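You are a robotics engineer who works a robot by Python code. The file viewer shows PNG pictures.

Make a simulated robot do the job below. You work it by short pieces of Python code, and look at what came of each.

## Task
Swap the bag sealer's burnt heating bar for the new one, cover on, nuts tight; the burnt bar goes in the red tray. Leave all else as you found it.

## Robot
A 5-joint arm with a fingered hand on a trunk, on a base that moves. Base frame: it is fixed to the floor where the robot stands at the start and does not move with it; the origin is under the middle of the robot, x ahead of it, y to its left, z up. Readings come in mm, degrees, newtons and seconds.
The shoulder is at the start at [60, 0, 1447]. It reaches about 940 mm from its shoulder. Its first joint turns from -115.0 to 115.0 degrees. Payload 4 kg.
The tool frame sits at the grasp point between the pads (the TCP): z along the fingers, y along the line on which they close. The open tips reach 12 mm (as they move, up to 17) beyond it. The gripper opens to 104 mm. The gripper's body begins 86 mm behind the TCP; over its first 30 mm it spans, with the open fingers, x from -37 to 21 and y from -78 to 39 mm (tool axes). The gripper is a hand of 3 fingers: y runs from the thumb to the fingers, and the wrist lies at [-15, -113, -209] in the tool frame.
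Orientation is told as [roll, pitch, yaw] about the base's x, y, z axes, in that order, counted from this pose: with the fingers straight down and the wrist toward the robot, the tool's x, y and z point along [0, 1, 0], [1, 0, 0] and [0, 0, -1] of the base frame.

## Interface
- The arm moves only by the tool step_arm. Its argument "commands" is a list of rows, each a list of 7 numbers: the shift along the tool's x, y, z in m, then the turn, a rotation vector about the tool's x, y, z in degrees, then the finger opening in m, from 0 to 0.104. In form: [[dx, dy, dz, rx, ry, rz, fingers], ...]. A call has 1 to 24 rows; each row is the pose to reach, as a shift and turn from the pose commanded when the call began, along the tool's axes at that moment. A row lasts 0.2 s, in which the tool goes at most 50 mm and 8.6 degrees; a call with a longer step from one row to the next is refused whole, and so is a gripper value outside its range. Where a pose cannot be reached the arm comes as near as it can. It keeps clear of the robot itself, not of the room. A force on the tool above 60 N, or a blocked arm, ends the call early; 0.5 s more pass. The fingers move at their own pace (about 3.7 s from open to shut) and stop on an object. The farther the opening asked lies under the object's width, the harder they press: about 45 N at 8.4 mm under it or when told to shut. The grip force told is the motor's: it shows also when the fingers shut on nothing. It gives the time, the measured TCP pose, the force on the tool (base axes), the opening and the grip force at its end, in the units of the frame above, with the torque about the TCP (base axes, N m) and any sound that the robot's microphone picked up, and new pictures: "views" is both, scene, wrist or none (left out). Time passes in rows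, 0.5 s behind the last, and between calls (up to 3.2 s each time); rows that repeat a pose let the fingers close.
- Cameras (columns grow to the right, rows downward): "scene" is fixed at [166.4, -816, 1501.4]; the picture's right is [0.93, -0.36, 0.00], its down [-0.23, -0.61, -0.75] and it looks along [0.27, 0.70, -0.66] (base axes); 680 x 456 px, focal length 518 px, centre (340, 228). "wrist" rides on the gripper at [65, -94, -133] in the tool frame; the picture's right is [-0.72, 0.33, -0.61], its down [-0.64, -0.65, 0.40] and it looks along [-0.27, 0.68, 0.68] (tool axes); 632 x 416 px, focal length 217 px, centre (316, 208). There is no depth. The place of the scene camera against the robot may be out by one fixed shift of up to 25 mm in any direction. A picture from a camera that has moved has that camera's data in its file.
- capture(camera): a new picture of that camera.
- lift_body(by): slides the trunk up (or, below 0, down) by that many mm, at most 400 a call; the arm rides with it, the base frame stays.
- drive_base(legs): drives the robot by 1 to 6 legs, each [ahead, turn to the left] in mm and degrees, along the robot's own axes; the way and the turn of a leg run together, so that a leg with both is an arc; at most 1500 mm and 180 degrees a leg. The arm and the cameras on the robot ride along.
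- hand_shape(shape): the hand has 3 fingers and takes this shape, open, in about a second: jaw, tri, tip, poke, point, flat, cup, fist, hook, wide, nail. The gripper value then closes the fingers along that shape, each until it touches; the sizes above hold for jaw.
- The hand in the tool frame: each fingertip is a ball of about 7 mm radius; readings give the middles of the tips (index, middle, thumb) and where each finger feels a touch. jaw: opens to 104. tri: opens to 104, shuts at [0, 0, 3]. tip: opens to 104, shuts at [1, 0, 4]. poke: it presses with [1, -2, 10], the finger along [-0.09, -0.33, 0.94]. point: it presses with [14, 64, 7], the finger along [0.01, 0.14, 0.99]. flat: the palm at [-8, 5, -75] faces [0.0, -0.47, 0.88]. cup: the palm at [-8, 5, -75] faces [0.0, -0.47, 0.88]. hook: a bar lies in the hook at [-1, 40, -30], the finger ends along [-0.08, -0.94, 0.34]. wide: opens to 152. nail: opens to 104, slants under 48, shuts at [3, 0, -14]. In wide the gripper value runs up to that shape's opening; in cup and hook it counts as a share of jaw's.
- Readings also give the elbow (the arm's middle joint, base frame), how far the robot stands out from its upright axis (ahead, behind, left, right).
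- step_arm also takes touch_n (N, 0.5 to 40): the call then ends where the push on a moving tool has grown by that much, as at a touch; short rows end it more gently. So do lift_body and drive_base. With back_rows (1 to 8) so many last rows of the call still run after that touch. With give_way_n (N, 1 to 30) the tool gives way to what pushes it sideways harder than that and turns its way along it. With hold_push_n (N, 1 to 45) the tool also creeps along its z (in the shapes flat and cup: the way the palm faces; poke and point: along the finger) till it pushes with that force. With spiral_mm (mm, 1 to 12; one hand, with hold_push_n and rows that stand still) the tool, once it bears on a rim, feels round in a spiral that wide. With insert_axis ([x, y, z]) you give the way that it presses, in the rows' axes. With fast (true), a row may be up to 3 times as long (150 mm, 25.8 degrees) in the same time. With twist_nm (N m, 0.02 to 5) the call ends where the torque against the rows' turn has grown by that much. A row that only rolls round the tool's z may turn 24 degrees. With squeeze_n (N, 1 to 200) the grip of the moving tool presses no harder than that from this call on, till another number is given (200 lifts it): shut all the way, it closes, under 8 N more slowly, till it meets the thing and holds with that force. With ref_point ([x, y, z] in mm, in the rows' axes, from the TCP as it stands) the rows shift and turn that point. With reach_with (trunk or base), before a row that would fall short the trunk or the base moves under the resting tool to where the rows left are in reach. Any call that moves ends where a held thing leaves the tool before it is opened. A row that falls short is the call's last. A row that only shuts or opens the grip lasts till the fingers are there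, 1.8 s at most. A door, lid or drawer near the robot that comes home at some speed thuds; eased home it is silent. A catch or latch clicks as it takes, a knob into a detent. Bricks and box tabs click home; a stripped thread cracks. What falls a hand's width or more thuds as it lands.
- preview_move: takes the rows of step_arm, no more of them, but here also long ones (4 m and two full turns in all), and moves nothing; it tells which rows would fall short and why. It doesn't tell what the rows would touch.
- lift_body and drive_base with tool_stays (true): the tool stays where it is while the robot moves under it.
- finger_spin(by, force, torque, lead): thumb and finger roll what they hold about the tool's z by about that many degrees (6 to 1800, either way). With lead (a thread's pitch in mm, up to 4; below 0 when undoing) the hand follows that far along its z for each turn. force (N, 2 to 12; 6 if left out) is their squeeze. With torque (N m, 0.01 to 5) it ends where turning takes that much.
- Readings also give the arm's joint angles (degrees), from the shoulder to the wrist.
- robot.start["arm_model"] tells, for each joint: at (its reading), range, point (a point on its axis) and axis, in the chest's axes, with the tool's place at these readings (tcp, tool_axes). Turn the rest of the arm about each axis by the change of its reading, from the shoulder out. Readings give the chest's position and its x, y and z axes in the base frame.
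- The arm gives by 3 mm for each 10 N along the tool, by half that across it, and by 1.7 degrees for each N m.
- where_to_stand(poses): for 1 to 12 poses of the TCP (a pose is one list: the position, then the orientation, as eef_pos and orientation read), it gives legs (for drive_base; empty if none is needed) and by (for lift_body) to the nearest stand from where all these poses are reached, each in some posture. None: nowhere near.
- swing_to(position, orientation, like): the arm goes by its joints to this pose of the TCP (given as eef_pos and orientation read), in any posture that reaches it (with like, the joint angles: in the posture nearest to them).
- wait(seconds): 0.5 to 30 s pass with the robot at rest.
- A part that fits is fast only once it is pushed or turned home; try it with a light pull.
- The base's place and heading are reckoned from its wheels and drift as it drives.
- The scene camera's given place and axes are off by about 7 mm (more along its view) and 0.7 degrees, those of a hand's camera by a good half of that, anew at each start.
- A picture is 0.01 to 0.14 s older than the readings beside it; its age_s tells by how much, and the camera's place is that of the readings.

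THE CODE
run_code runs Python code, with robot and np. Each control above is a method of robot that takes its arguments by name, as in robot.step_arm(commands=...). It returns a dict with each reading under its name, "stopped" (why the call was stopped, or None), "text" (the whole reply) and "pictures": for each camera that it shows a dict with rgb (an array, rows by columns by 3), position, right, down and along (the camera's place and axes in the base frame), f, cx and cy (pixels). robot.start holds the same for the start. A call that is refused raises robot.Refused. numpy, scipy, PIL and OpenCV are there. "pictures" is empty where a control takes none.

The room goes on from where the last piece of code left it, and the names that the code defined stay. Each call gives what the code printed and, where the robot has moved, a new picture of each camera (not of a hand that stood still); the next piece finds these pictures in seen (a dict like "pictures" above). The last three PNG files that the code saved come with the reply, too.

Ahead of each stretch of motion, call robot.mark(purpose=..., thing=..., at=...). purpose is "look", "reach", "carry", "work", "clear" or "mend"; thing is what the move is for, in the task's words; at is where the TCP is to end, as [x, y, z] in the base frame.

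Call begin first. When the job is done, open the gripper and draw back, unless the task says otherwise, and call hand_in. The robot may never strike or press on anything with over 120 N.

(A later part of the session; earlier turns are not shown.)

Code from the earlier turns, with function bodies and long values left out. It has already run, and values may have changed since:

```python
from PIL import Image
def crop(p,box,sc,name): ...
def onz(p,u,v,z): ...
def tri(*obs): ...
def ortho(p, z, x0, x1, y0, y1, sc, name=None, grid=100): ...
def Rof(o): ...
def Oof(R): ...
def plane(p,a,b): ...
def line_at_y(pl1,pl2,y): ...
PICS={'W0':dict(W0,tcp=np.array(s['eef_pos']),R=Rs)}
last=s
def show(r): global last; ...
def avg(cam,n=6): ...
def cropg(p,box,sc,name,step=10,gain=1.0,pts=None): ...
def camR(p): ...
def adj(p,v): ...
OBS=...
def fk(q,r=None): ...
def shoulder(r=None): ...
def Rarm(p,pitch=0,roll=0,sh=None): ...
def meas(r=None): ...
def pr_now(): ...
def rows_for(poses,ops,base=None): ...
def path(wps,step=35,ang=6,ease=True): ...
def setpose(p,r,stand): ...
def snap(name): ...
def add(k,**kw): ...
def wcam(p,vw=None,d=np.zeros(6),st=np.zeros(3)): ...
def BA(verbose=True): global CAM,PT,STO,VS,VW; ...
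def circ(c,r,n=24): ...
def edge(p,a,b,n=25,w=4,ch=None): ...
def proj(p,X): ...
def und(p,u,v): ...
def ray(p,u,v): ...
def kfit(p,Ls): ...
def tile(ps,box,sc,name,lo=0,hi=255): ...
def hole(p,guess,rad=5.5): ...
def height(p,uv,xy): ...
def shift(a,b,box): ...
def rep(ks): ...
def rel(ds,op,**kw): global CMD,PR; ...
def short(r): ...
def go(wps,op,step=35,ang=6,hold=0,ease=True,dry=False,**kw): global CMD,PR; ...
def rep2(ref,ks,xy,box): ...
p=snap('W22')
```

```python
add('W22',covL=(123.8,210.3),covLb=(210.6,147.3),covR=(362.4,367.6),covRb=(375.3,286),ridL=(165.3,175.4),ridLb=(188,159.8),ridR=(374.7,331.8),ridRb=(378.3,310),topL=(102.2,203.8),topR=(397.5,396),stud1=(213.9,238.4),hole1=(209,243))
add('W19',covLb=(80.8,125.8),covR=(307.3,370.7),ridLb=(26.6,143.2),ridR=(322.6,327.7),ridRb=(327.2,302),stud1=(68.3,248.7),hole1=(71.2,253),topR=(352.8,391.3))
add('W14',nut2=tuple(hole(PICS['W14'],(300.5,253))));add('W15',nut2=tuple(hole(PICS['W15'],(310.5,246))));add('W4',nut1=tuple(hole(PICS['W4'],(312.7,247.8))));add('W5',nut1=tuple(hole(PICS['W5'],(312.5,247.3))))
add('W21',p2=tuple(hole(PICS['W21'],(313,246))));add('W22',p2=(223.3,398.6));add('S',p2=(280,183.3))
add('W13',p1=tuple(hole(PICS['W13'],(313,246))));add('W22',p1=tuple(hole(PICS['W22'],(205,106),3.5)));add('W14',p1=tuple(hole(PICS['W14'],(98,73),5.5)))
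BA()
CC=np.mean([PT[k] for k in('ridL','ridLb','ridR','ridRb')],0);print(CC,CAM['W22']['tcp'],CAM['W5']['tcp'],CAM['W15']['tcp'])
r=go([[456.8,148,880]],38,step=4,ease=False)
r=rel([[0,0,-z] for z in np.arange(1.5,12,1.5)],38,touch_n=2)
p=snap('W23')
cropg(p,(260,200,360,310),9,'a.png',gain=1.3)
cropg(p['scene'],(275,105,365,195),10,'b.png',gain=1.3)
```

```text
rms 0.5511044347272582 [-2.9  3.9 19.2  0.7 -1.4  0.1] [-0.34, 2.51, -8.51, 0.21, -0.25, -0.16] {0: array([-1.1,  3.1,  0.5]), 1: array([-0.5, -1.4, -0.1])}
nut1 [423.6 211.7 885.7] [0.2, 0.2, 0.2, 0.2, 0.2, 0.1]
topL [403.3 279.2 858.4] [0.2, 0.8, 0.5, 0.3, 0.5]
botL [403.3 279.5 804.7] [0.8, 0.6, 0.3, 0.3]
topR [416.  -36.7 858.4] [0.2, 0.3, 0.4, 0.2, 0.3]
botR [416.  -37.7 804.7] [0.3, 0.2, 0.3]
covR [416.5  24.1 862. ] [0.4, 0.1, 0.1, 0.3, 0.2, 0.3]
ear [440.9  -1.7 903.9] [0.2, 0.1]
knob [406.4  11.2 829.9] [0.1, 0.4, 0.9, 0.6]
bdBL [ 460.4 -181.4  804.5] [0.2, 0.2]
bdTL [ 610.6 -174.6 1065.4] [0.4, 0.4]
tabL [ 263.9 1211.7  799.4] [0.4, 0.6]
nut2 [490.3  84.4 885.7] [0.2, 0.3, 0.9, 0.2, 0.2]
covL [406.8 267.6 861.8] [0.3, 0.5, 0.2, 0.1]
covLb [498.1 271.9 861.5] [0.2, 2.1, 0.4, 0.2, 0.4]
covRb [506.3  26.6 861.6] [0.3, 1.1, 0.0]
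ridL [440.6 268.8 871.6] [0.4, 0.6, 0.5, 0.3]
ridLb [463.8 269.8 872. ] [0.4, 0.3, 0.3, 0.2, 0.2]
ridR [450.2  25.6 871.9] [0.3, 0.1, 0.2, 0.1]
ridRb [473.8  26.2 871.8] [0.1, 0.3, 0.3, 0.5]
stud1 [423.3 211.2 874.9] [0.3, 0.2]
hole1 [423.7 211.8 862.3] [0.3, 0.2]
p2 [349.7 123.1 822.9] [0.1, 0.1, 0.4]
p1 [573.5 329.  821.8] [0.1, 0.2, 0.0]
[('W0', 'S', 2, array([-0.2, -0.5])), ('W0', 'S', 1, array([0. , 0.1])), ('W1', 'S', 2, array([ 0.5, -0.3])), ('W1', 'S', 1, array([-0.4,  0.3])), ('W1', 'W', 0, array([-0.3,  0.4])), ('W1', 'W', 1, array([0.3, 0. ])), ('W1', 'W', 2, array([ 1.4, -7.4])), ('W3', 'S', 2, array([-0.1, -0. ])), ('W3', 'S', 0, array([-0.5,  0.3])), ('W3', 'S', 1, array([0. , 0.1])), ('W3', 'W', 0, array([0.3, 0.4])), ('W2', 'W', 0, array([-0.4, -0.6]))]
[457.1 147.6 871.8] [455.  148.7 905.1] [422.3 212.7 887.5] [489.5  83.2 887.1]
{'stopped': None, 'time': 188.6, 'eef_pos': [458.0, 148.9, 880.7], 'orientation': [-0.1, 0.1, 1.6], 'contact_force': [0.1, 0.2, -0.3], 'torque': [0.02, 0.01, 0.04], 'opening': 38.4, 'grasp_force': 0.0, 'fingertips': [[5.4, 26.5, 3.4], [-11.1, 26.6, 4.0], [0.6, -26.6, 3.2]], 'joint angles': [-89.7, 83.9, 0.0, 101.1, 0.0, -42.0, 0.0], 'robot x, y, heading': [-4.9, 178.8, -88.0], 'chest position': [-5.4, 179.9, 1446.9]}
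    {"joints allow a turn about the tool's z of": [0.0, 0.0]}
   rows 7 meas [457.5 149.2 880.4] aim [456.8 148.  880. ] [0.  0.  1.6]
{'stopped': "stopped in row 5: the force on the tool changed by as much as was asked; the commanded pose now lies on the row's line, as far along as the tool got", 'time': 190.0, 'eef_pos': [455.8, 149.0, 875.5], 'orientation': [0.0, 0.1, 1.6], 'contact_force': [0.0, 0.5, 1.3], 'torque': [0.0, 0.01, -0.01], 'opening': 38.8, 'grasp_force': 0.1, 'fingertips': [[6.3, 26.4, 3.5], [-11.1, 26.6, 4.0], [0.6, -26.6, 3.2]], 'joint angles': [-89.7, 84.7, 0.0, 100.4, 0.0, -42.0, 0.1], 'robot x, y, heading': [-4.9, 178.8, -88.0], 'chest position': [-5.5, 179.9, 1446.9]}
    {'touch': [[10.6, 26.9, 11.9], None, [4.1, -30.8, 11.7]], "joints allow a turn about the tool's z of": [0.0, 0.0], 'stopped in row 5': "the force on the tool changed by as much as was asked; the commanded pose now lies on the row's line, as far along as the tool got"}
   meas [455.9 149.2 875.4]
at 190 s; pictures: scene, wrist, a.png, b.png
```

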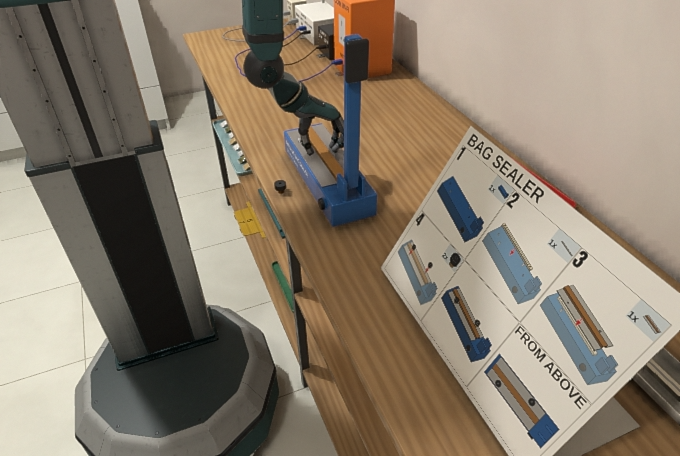

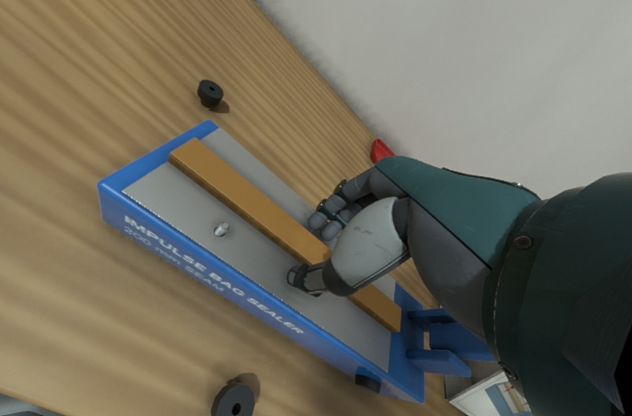

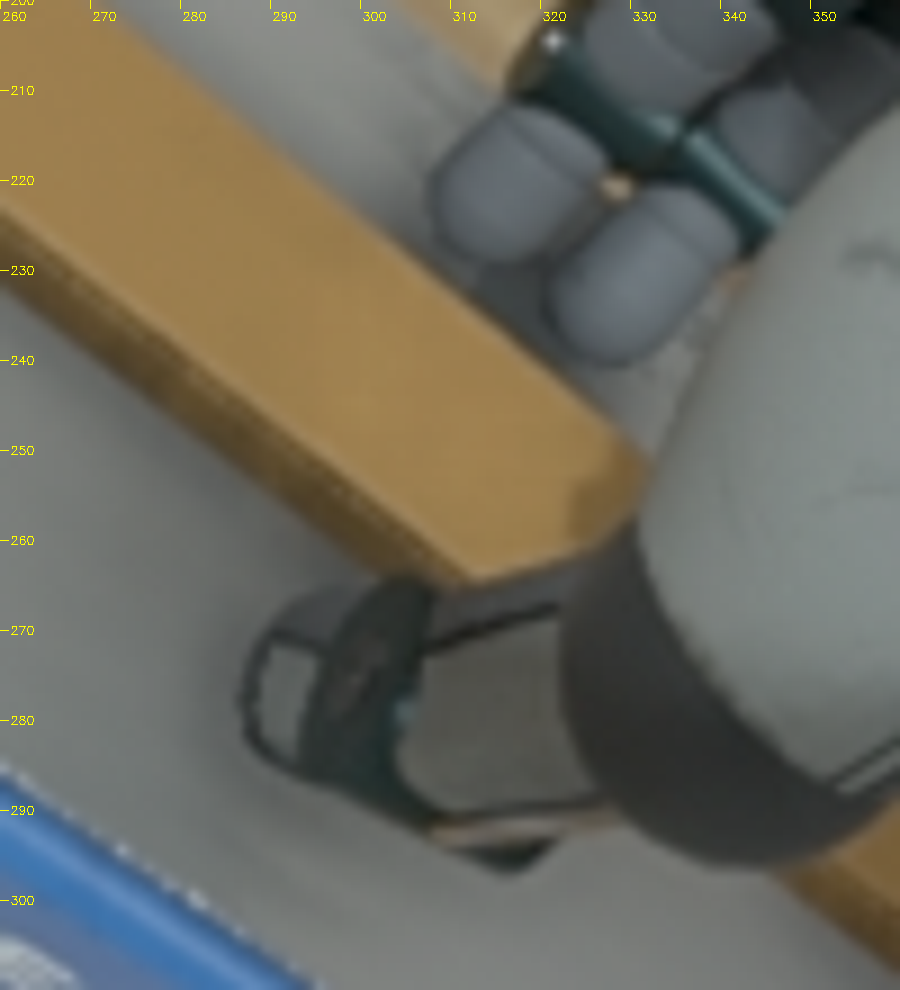

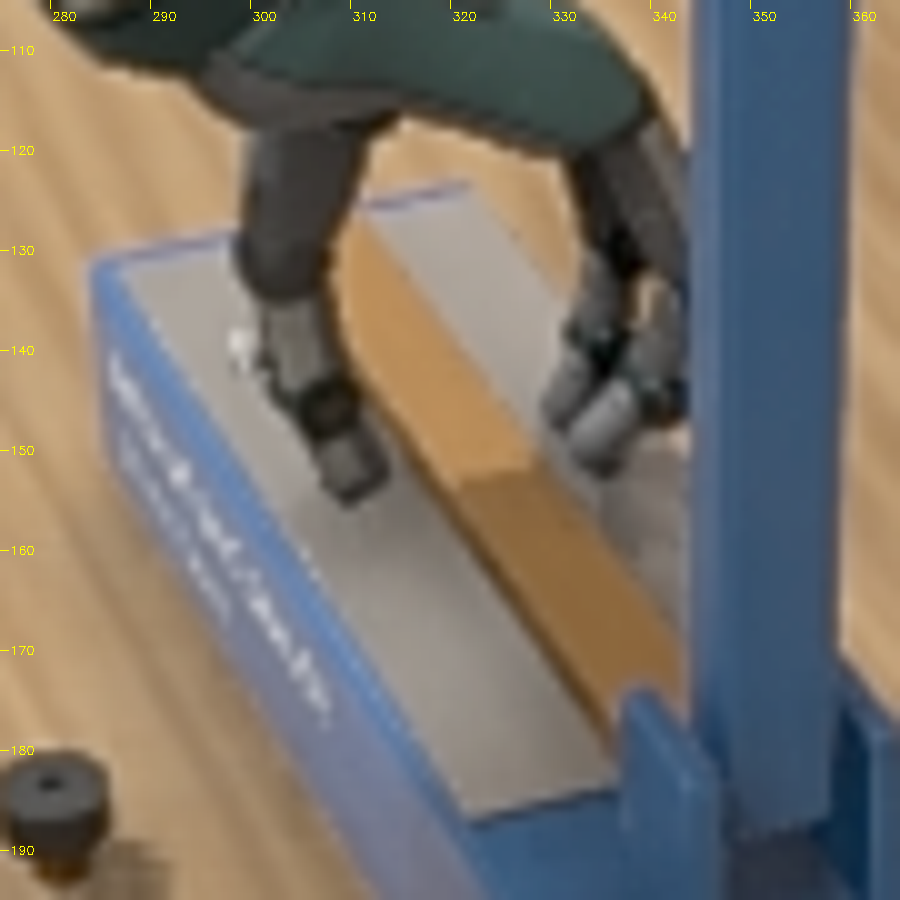

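```python
r=rel([[0.7,0,0],[0.7,0,0],[0.7,0,0]],0,squeeze_n=16,hold_push_n=2.5)
p=snap('W24');COV0=meas()
cropg(p,(260,200,360,310),9,'a.png',gain=1.3)
cropg(p['scene'],(275,105,365,195),10,'b.png',gain=1.3)
```

```text
{'stopped': None, 'time': 191.7, 'eef_pos': [456.9, 148.5, 874.4], 'orientation': [-0.1, 0.1, 1.6], 'contact_force': [1.5, -0.1, 1.8], 'torque': [0.05, 0.01, 0.0], 'opening': 19.4, 'grasp_force': 16.1, 'fingertips': [[6.7, 14.6, 4.4], [-10.8, 16.1, 4.0], [0.3, -18.1, 2.8]], 'joint angles': [-89.7, 84.7, 0.0, 100.2, 0.0, -42.0, 0.1], 'robot x, y, heading': [-4.9, 178.8, -88.0], 'chest position': [-5.4, 179.9, 1446.9]}
    {'mean force': [0.39, 0.27, 2.07], 'touch': [[7.0, 12.8, 4.4], [-10.2, 11.4, 3.6], [1.1, -13.0, 2.9]], "joints allow a turn about the tool's z of": [0.0, 0.0]}
   meas [457.4 149.  875. ]
at 192 s; pictures: scene, wrist, a.png, b.png
```

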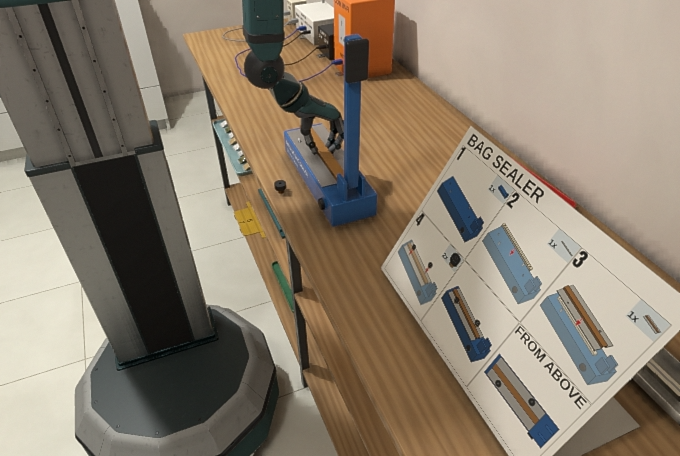

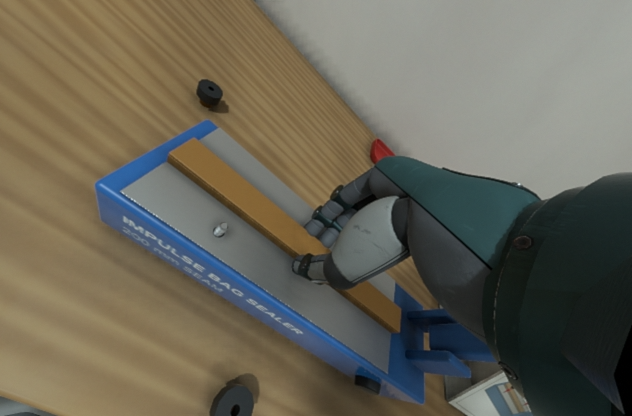

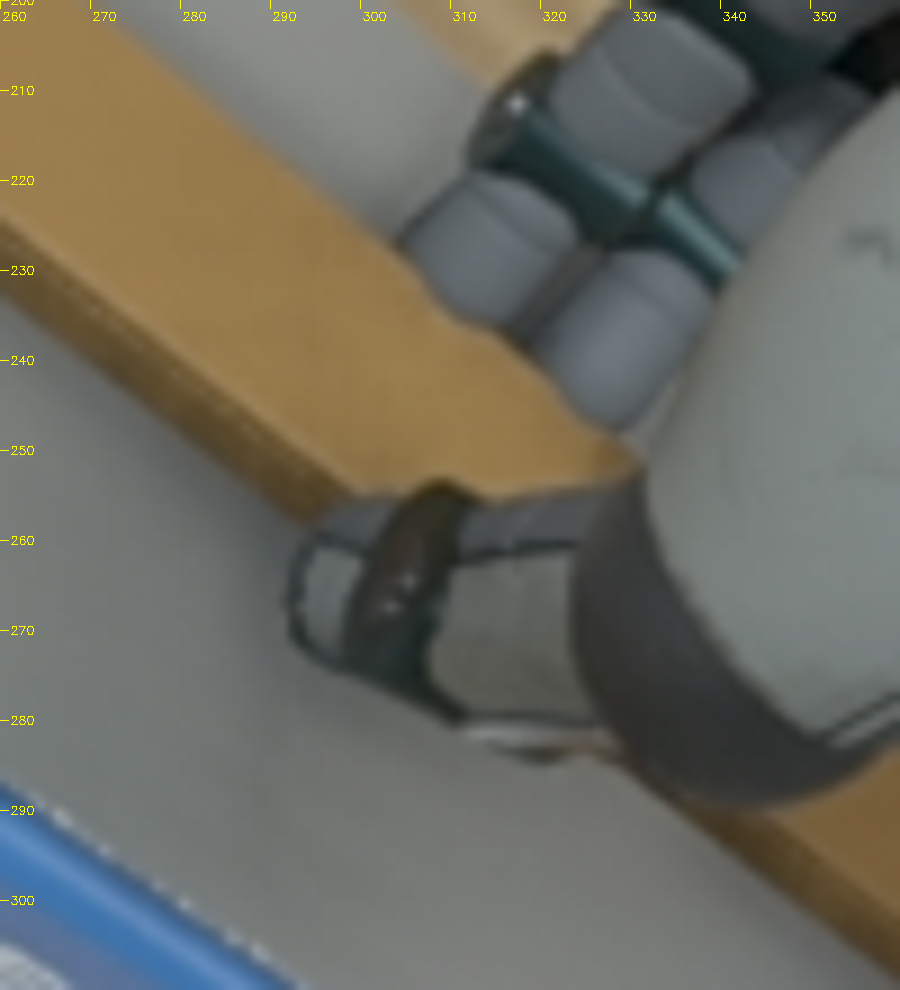

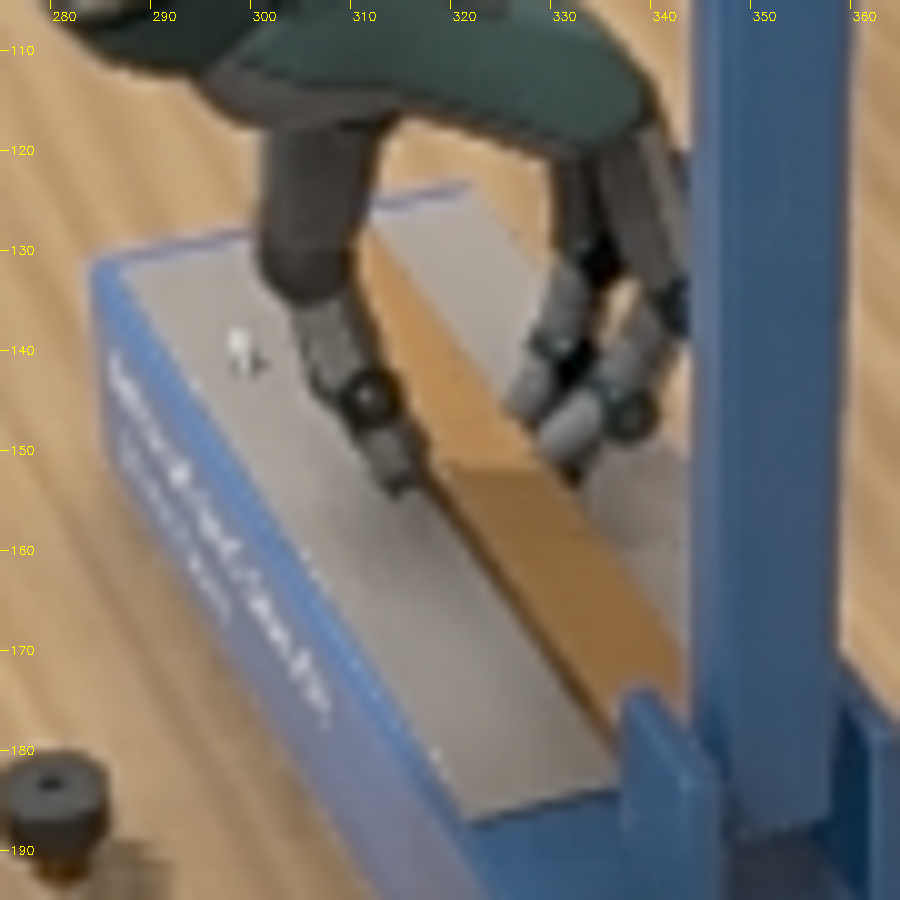

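```python
robot.mark(purpose='carry',thing='cover',at=[590,152,815])
r=rel([[0,0,z] for z in (2,5,9,13,18,24,32)],0,touch_n=9)
p=snap('W25')
tile([PICS['W24'],p],(90,100,430,416),2,'a.png')
cropg(p['scene'],(275,100,375,200),9,'b.png',gain=1.3)
```

```text
{'stopped': None, 'time': 193.7, 'eef_pos': [457.0, 148.3, 906.7], 'orientation': [-0.1, 0.1, 1.6], 'contact_force': [0.7, -0.7, -0.4], 'torque': [-0.02, 0.01, 0.0], 'opening': 19.3, 'grasp_force': 15.8, 'fingertips': [[6.7, 14.6, 4.4], [-10.8, 16.1, 4.0], [0.3, -18.1, 2.8]], 'joint angles': [-89.6, 79.4, 0.0, 105.5, 0.0, -41.8, 0.0], 'robot x, y, heading': [-4.9, 178.8, -88.0], 'chest position': [-5.4, 179.8, 1446.9]}
    {'touch': [[6.7, 10.5, 3.7], [-11.7, 10.8, 4.0], [-0.2, -12.4, 2.3]], "joints allow a turn about the tool's z of": [0.0, 0.0]}
   meas [456.7 148.4 906.7]
at 194 s; pictures: scene, wrist, a.png, b.png
```

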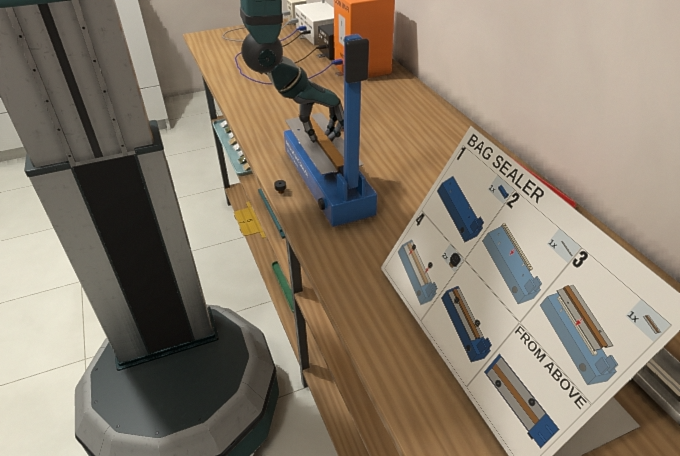

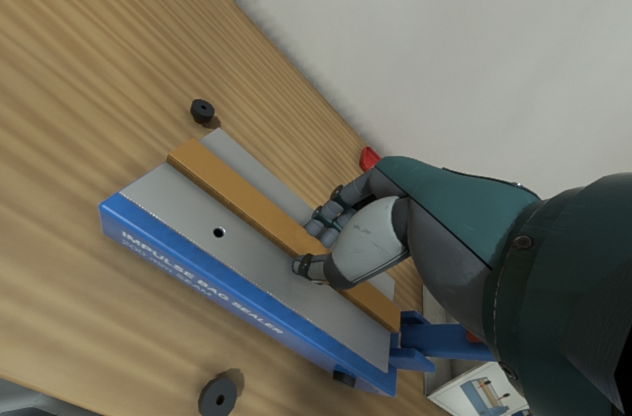

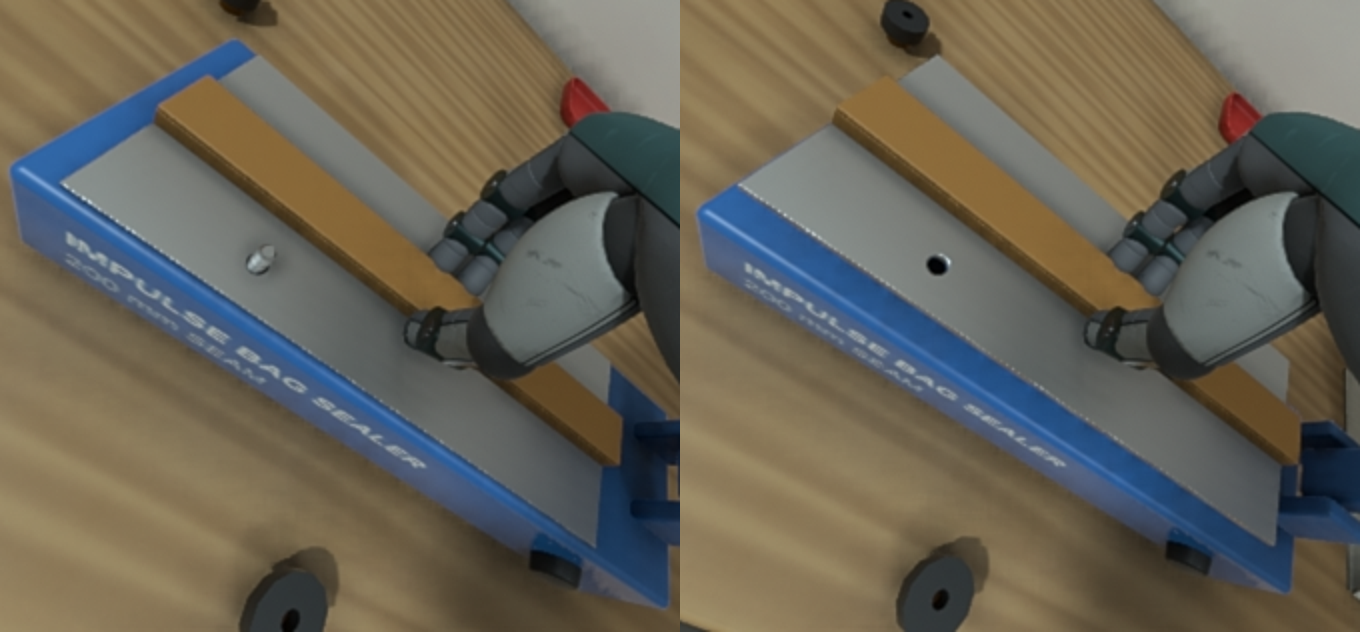

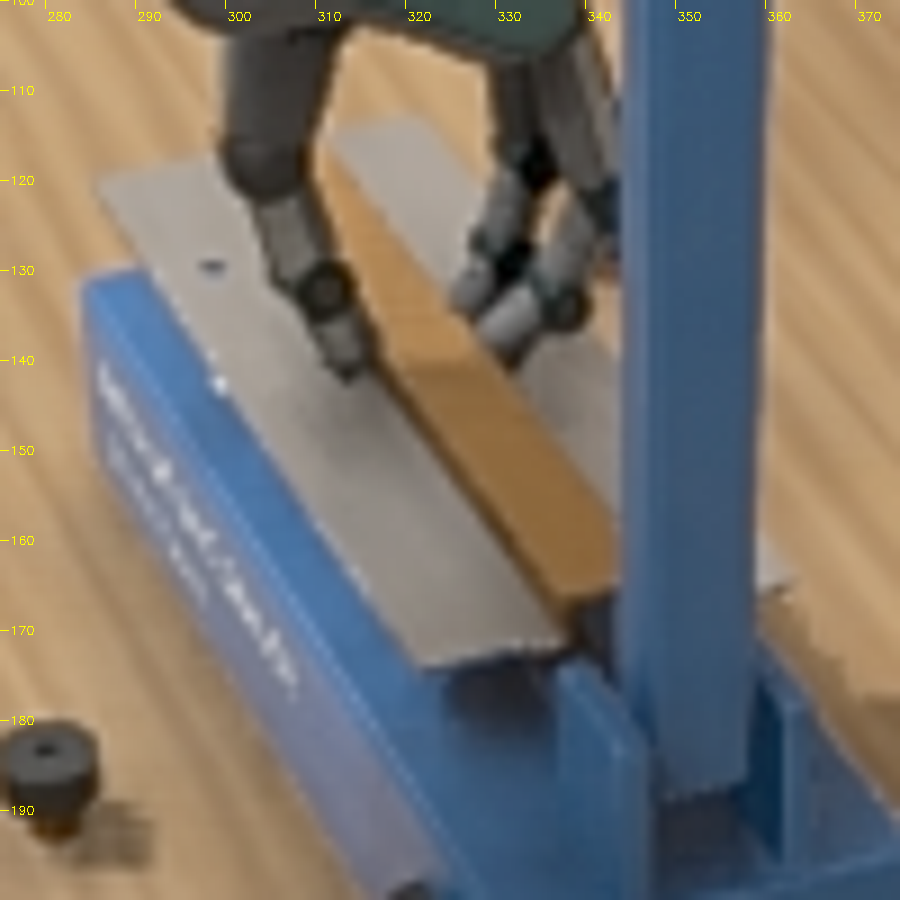

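```python
r=go([[560,151.5,906],[596,152.6,880],[600,152.7,822]],0,step=28)
r=rel([[0,0,-z] for z in np.arange(2,14,1.5)],0,touch_n=2)
p=snap('W26')
cropg(p['scene'],(275,100,415,220),8,'b.png',gain=1.3)
crop(p,(0,0,632,416),2,'a.png')
```

```text
{'stopped': None, 'time': 195.9, 'eef_pos': [598.1, 153.5, 822.0], 'orientation': [-0.1, 0.2, 1.6], 'contact_force': [-0.3, -1.1, -1.3], 'torque': [-0.02, 0.05, 0.0], 'opening': 18.5, 'grasp_force': 16.3, 'fingertips': [[6.7, 14.6, 4.4], [-10.8, 16.1, 4.0], [-1.5, -17.3, 2.9]], 'joint angles': [-89.7, 100.6, 0.0, 58.0, 0.0, -15.5, 0.0], 'robot x, y, heading': [-4.9, 178.8, -88.0], 'chest position': [-5.2, 179.9, 1447.0]}
    {'touch': [[6.1, 10.0, 4.2], [-10.6, 10.6, 4.1], [0.3, -13.7, 2.7]], "joints allow a turn about the tool's z of": [0.0, 0.0]}
   rows 9 meas [599.  153.7 822. ] aim [600.  152.7 822. ] [0.  0.  1.7]
{'stopped': "stopped in row 7: the force on the tool changed by as much as was asked; the commanded pose now lies on the row's line, as far along as the tool got", 'time': 197.7, 'eef_pos': [598.5, 152.0, 815.8], 'orientation': [-0.1, 0.1, 1.6], 'contact_force': [1.3, -0.3, -1.7], 'torque': [0.02, 0.03, 0.0], 'opening': 18.6, 'grasp_force': 16.3, 'fingertips': [[6.7, 14.6, 4.4], [-10.8, 16.1, 4.0], [-0.5, -17.4, 2.9]], 'joint angles': [-89.7, 101.9, 0.0, 56.4, 0.0, -15.2, 0.0], 'robot x, y, heading': [-4.9, 178.8, -88.0], 'chest position': [-5.7, 179.9, 1446.9]}
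    {'touch': [[5.4, 11.1, 4.0], [-11.0, 11.0, 3.6], [-0.9, -13.2, 2.7]], "joints allow a turn about the tool's z of": [0.0, 0.0], 'stopped in row 7': "the force on the tool changed by as much as was asked; the commanded pose now lies on the row's line, as far along as the tool got"}
   meas [598.7 152.9 815.7]
at 198 s; pictures: scene, wrist, b.png, a.png
```

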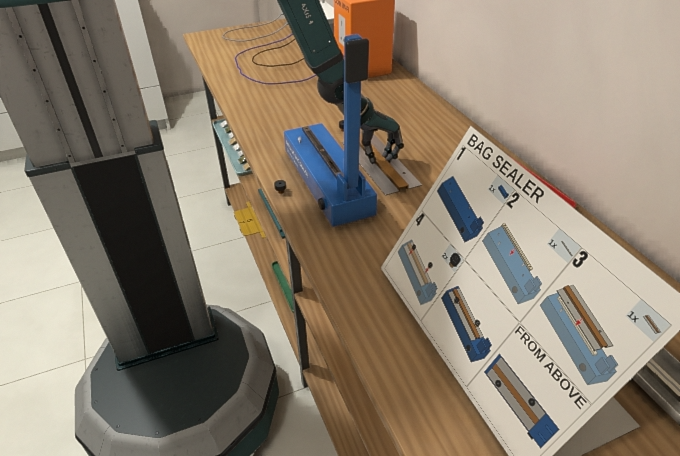

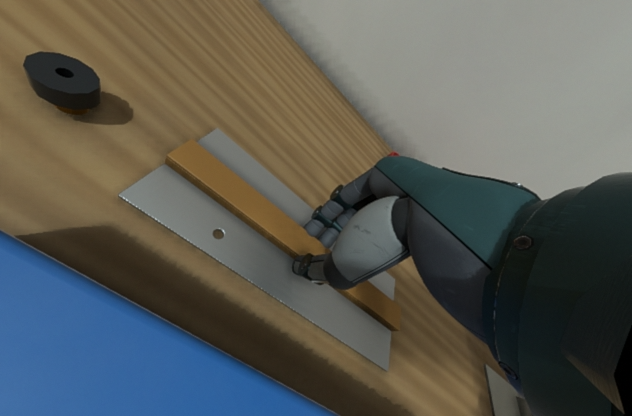

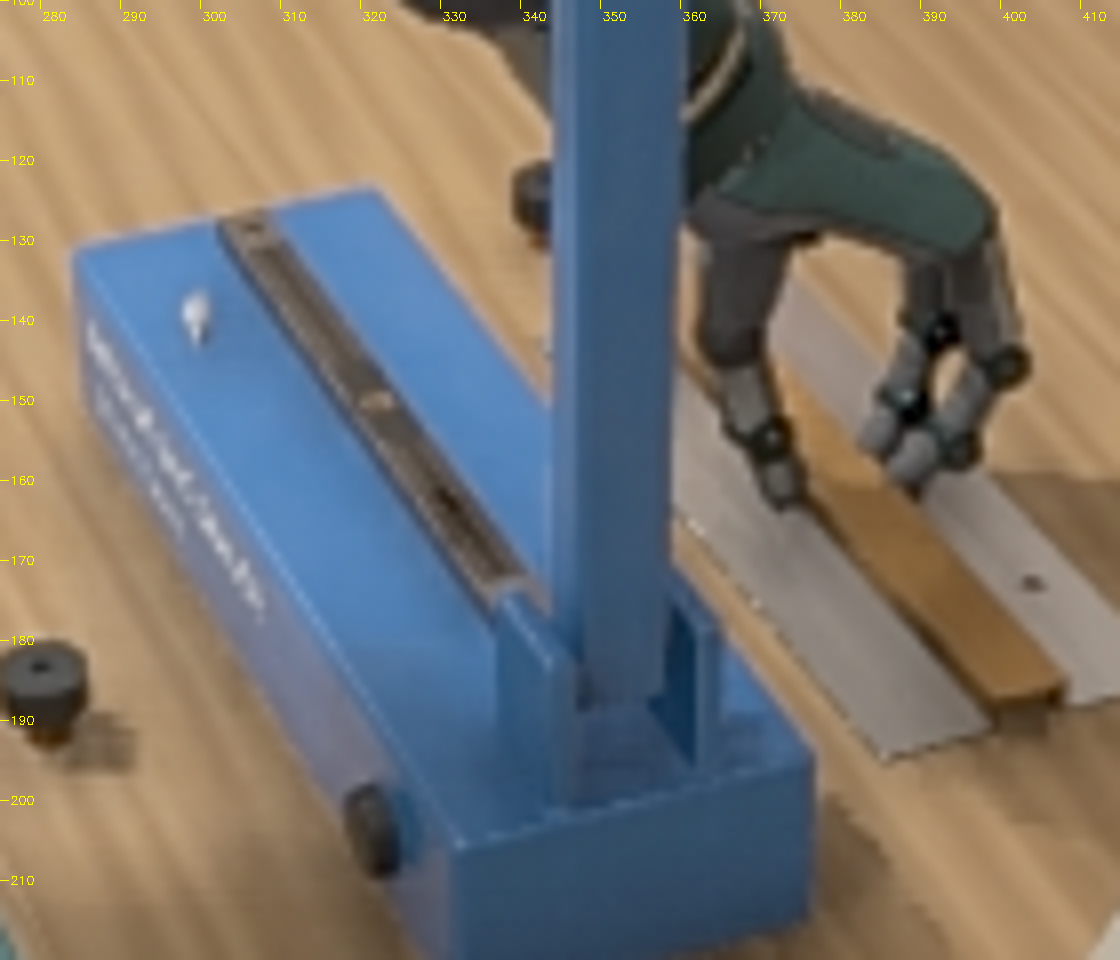

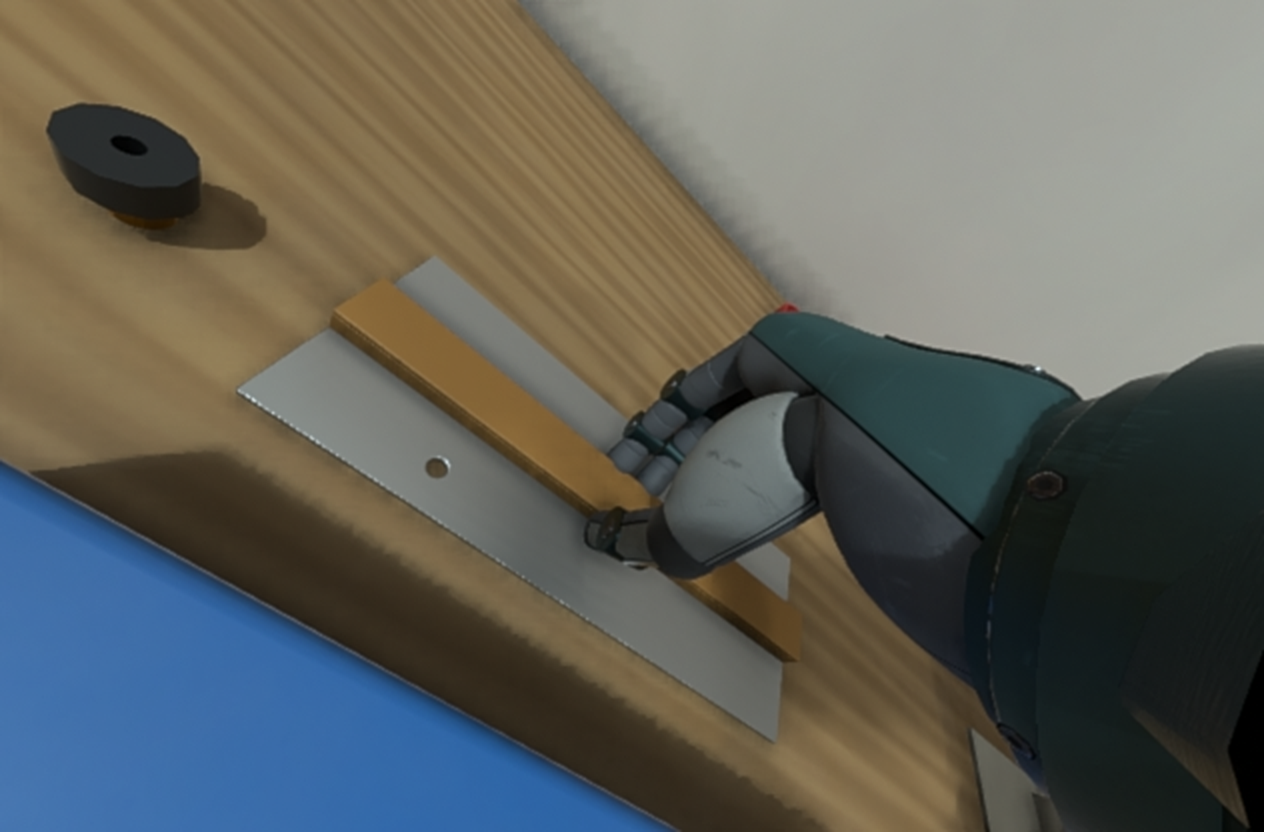

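```python
PARKC=meas()[0].copy()
robot.mark(purpose='clear',thing='cover',at=[599,153,850])
r=rel([[0,0,0]],34)
p=snap('W27')
robot.mark(purpose='reach',thing='burnt heating bar',at=[457,148,872])
r=go([[598,153,850],[560,151,903],[457,148,900]],34,step=35)
p=snap('W28')
cropg(p,(90,110,420,410),4,'a.png',step=20)
cropg(p['scene'],(275,100,425,220),8,'b.png',gain=1.3)
```

```text
{'stopped': None, 'time': 199.0, 'eef_pos': [597.8, 153.4, 815.0], 'orientation': [-0.1, 0.1, 1.6], 'contact_force': [0.0, -0.7, 0.4], 'torque': [0.05, 0.01, 0.02], 'opening': 36.0, 'grasp_force': 0.7, 'fingertips': [[5.4, 23.8, 3.9], [-11.1, 23.8, 4.5], [0.0, -29.0, 3.3]], 'joint angles': [-89.7, 101.8, 0.0, 56.6, 0.0, -15.4, 0.1], 'robot x, y, heading': [-4.9, 178.8, -88.0], 'chest position': [-5.5, 179.9, 1446.9]}
    {'mean force': [0.25, 0.19, 0.68], 'touch': [[9.4, 24.8, 11.8], None, [4.2, -30.5, 11.9]], "joints allow a turn about the tool's z of": [0.0, 0.0]}
   meas [598.4 153.6 815.5]
{'stopped': None, 'time': 200.9, 'eef_pos': [455.8, 147.3, 897.4], 'orientation': [-0.1, -0.2, 1.7], 'contact_force': [-0.1, -0.1, -1.1], 'torque': [-0.04, 0.04, 0.0], 'opening': 32.0, 'grasp_force': 0.1, 'fingertips': [[5.4, 23.8, 3.9], [-11.1, 23.8, 4.5], [-0.3, -24.1, 2.6]], 'joint angles': [-89.6, 80.9, 0.0, 104.2, 0.0, -42.3, 0.0], 'robot x, y, heading': [-4.9, 178.8, -88.0], 'chest position': [-5.3, 179.8, 1446.9]}
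    {"joints allow a turn about the tool's z of": [0.0, 0.0]}
   rows 7 meas [456.3 147.9 897.9] aim [457. 148. 900.] [0.  0.  1.6]
at 201 s; pictures: scene, wrist, a.png, b.png
```

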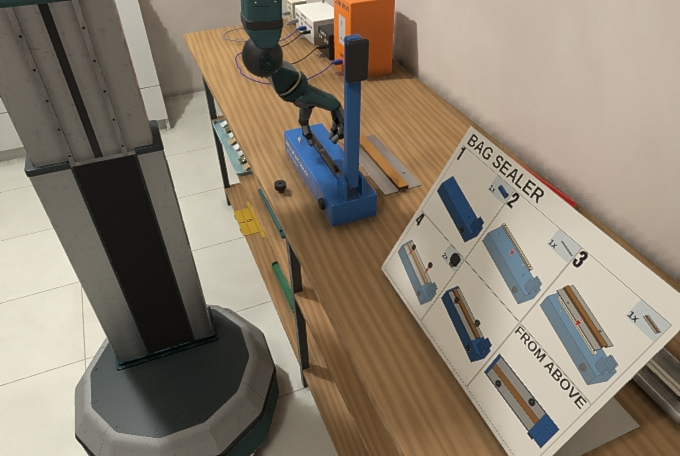

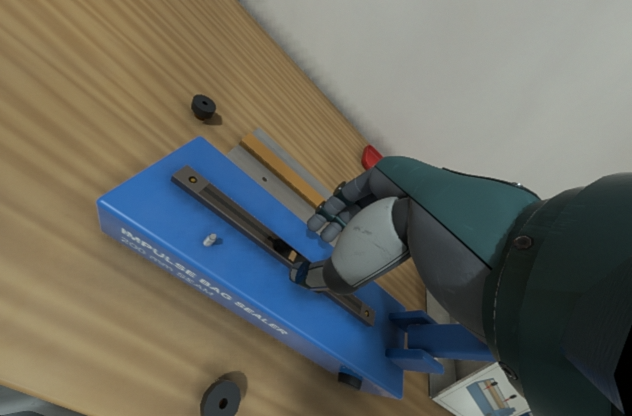

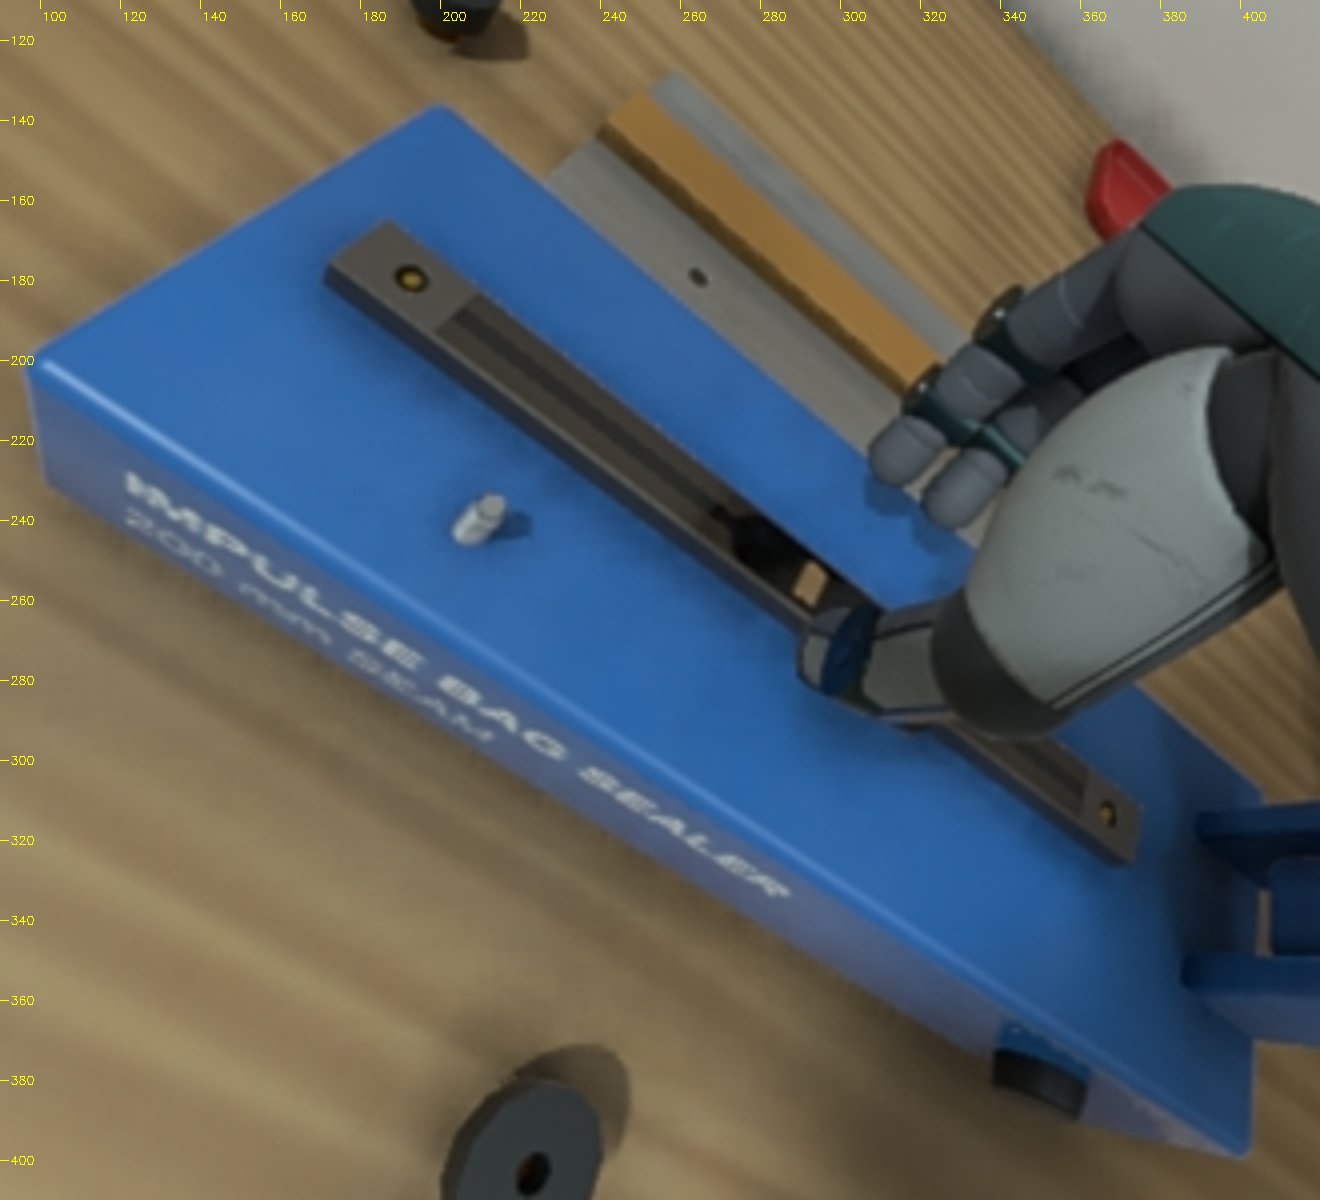

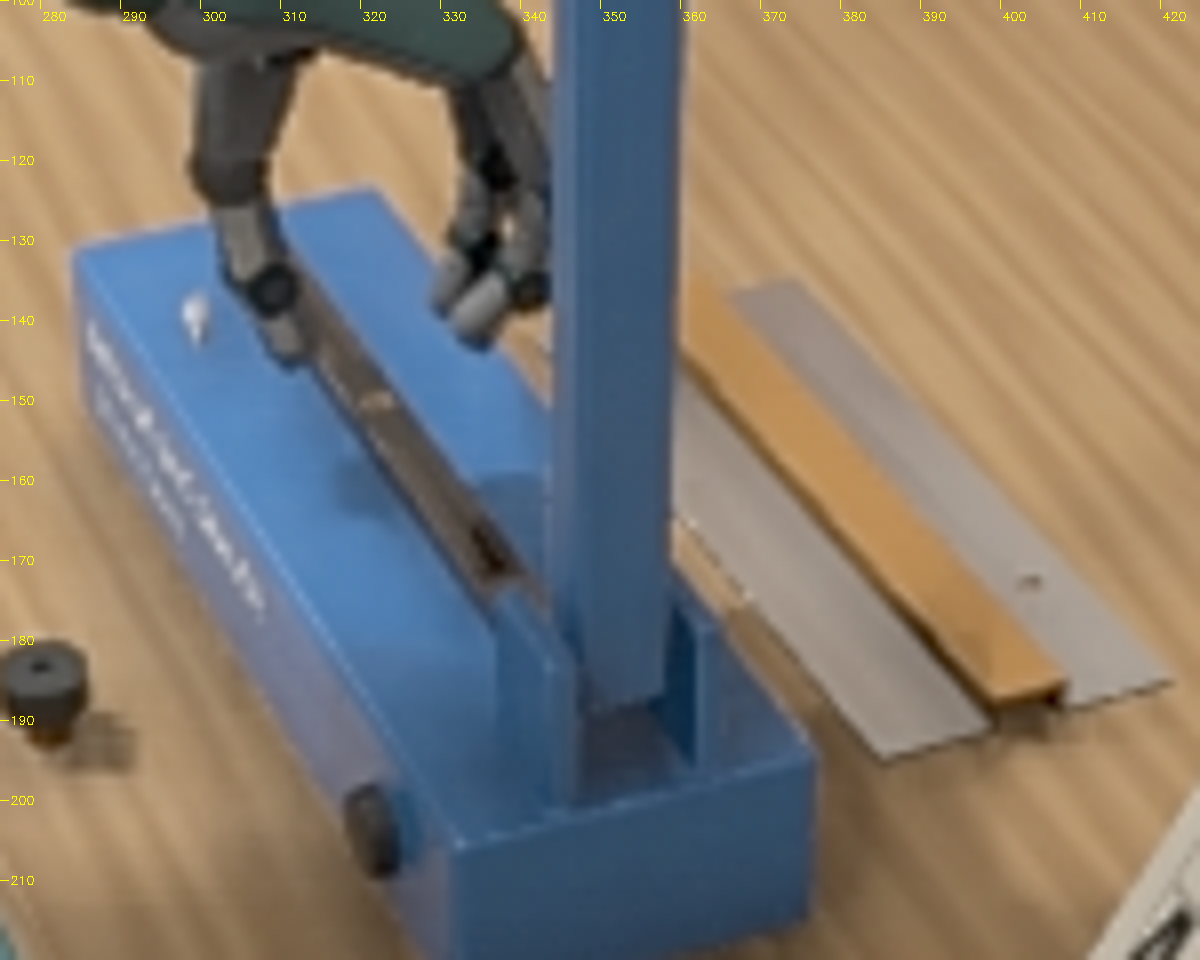

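```python
p=PICS['W28']
cropg(p,(165,158,225,208),16,'a.png',gain=1.5,step=5)
cropg(p,(340,290,385,335),16,'b.png',gain=1.5,step=5)
add('W28',pinL=(192.8,179.6),pinR=(366.9,313.4),stud1=(212.8,236.4),topL=(96,200.5),topR=(402.3,400),p2=(223.4,403.2),p1=tuple(hole(p,(204,102),3.5)),barL=(171.6,175.6),barLb=(187,164.6),barR=(373.7,325.8),barRb=(375.5,311.5))
add('S',pinL=(306.7,128.4),barL=(302.1,127.3),barLb=(308.3,125.9))
BA(False);c=CAM['W28']
print(c['tcp'],[ (k,PT[k]) for k in('pinL','barL','barLb','stud1','nut1','nut2')])
for z in (864,866,868,870): print(z,[onz(c,*OBS[k]['W28'],z)[:2] for k in('pinL','pinR','barL','barLb','barR','barRb')],onz(c,170.6,180,z-8))
ims=[ortho(wcam(PICS[k]) if k not in CAM else CAM[k],818,720,940,-220,130,2,grid=0) for k in('W1','W2','W20','W19')]
Image.fromarray(np.vstack([np.hstack(ims[:2]),np.hstack(ims[2:])])).save('c.png')
```

```text
rms 0.5423233652157232 [-1.8  3.5 19.8  0.7 -1.5  0.1] [-0.3, 2.48, -8.56, 0.2, -0.24, -0.16] {0: array([-1.2,  3.2,  0.6]), 1: array([-0.4, -1.3, -0.1])}
[456.9 147.5 898. ] [('pinL', array([451.9, 252.6, 869.2])), ('barL', array([443.9, 264. , 867.8])), ('barLb', array([459.7, 264.6, 868.1])), ('stud1', array([423.4, 211.4, 874.3])), ('nut1', array([423.5, 211.8, 885.7])), ('nut2', array([490.2,  84.4, 885.8]))]
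864 [array([454.9, 253.9]), array([463.6,  39.4]), array([446. , 265.3]), array([462.3, 265.9]), array([457.2,  26.4]), array([472.7,  27.2])] [446.8 265.4 856. ]
866 [array([453.8, 253.4]), array([462.3,  41.4]), array([444.9, 264.6]), array([461. , 265.3]), array([456. ,  28.5]), array([471.3,  29.3])] [445.7 264.8 858. ]
868 [array([452.6, 252.9]), array([461. ,  43.4]), array([443.8, 264. ]), array([459.7, 264.6]), array([454.8,  30.7]), array([469.9,  31.5])] [444.7 264.2 860. ]
870 [array([451.4, 252.3]), array([459.7,  45.4]), array([442.7, 263.3]), array([458.4, 264. ]), array([453.6,  32.8]), array([468.5,  33.6])] [443.6 263.6 862. ]
at 201 s; pictures: a.png, b.png, c.png
```

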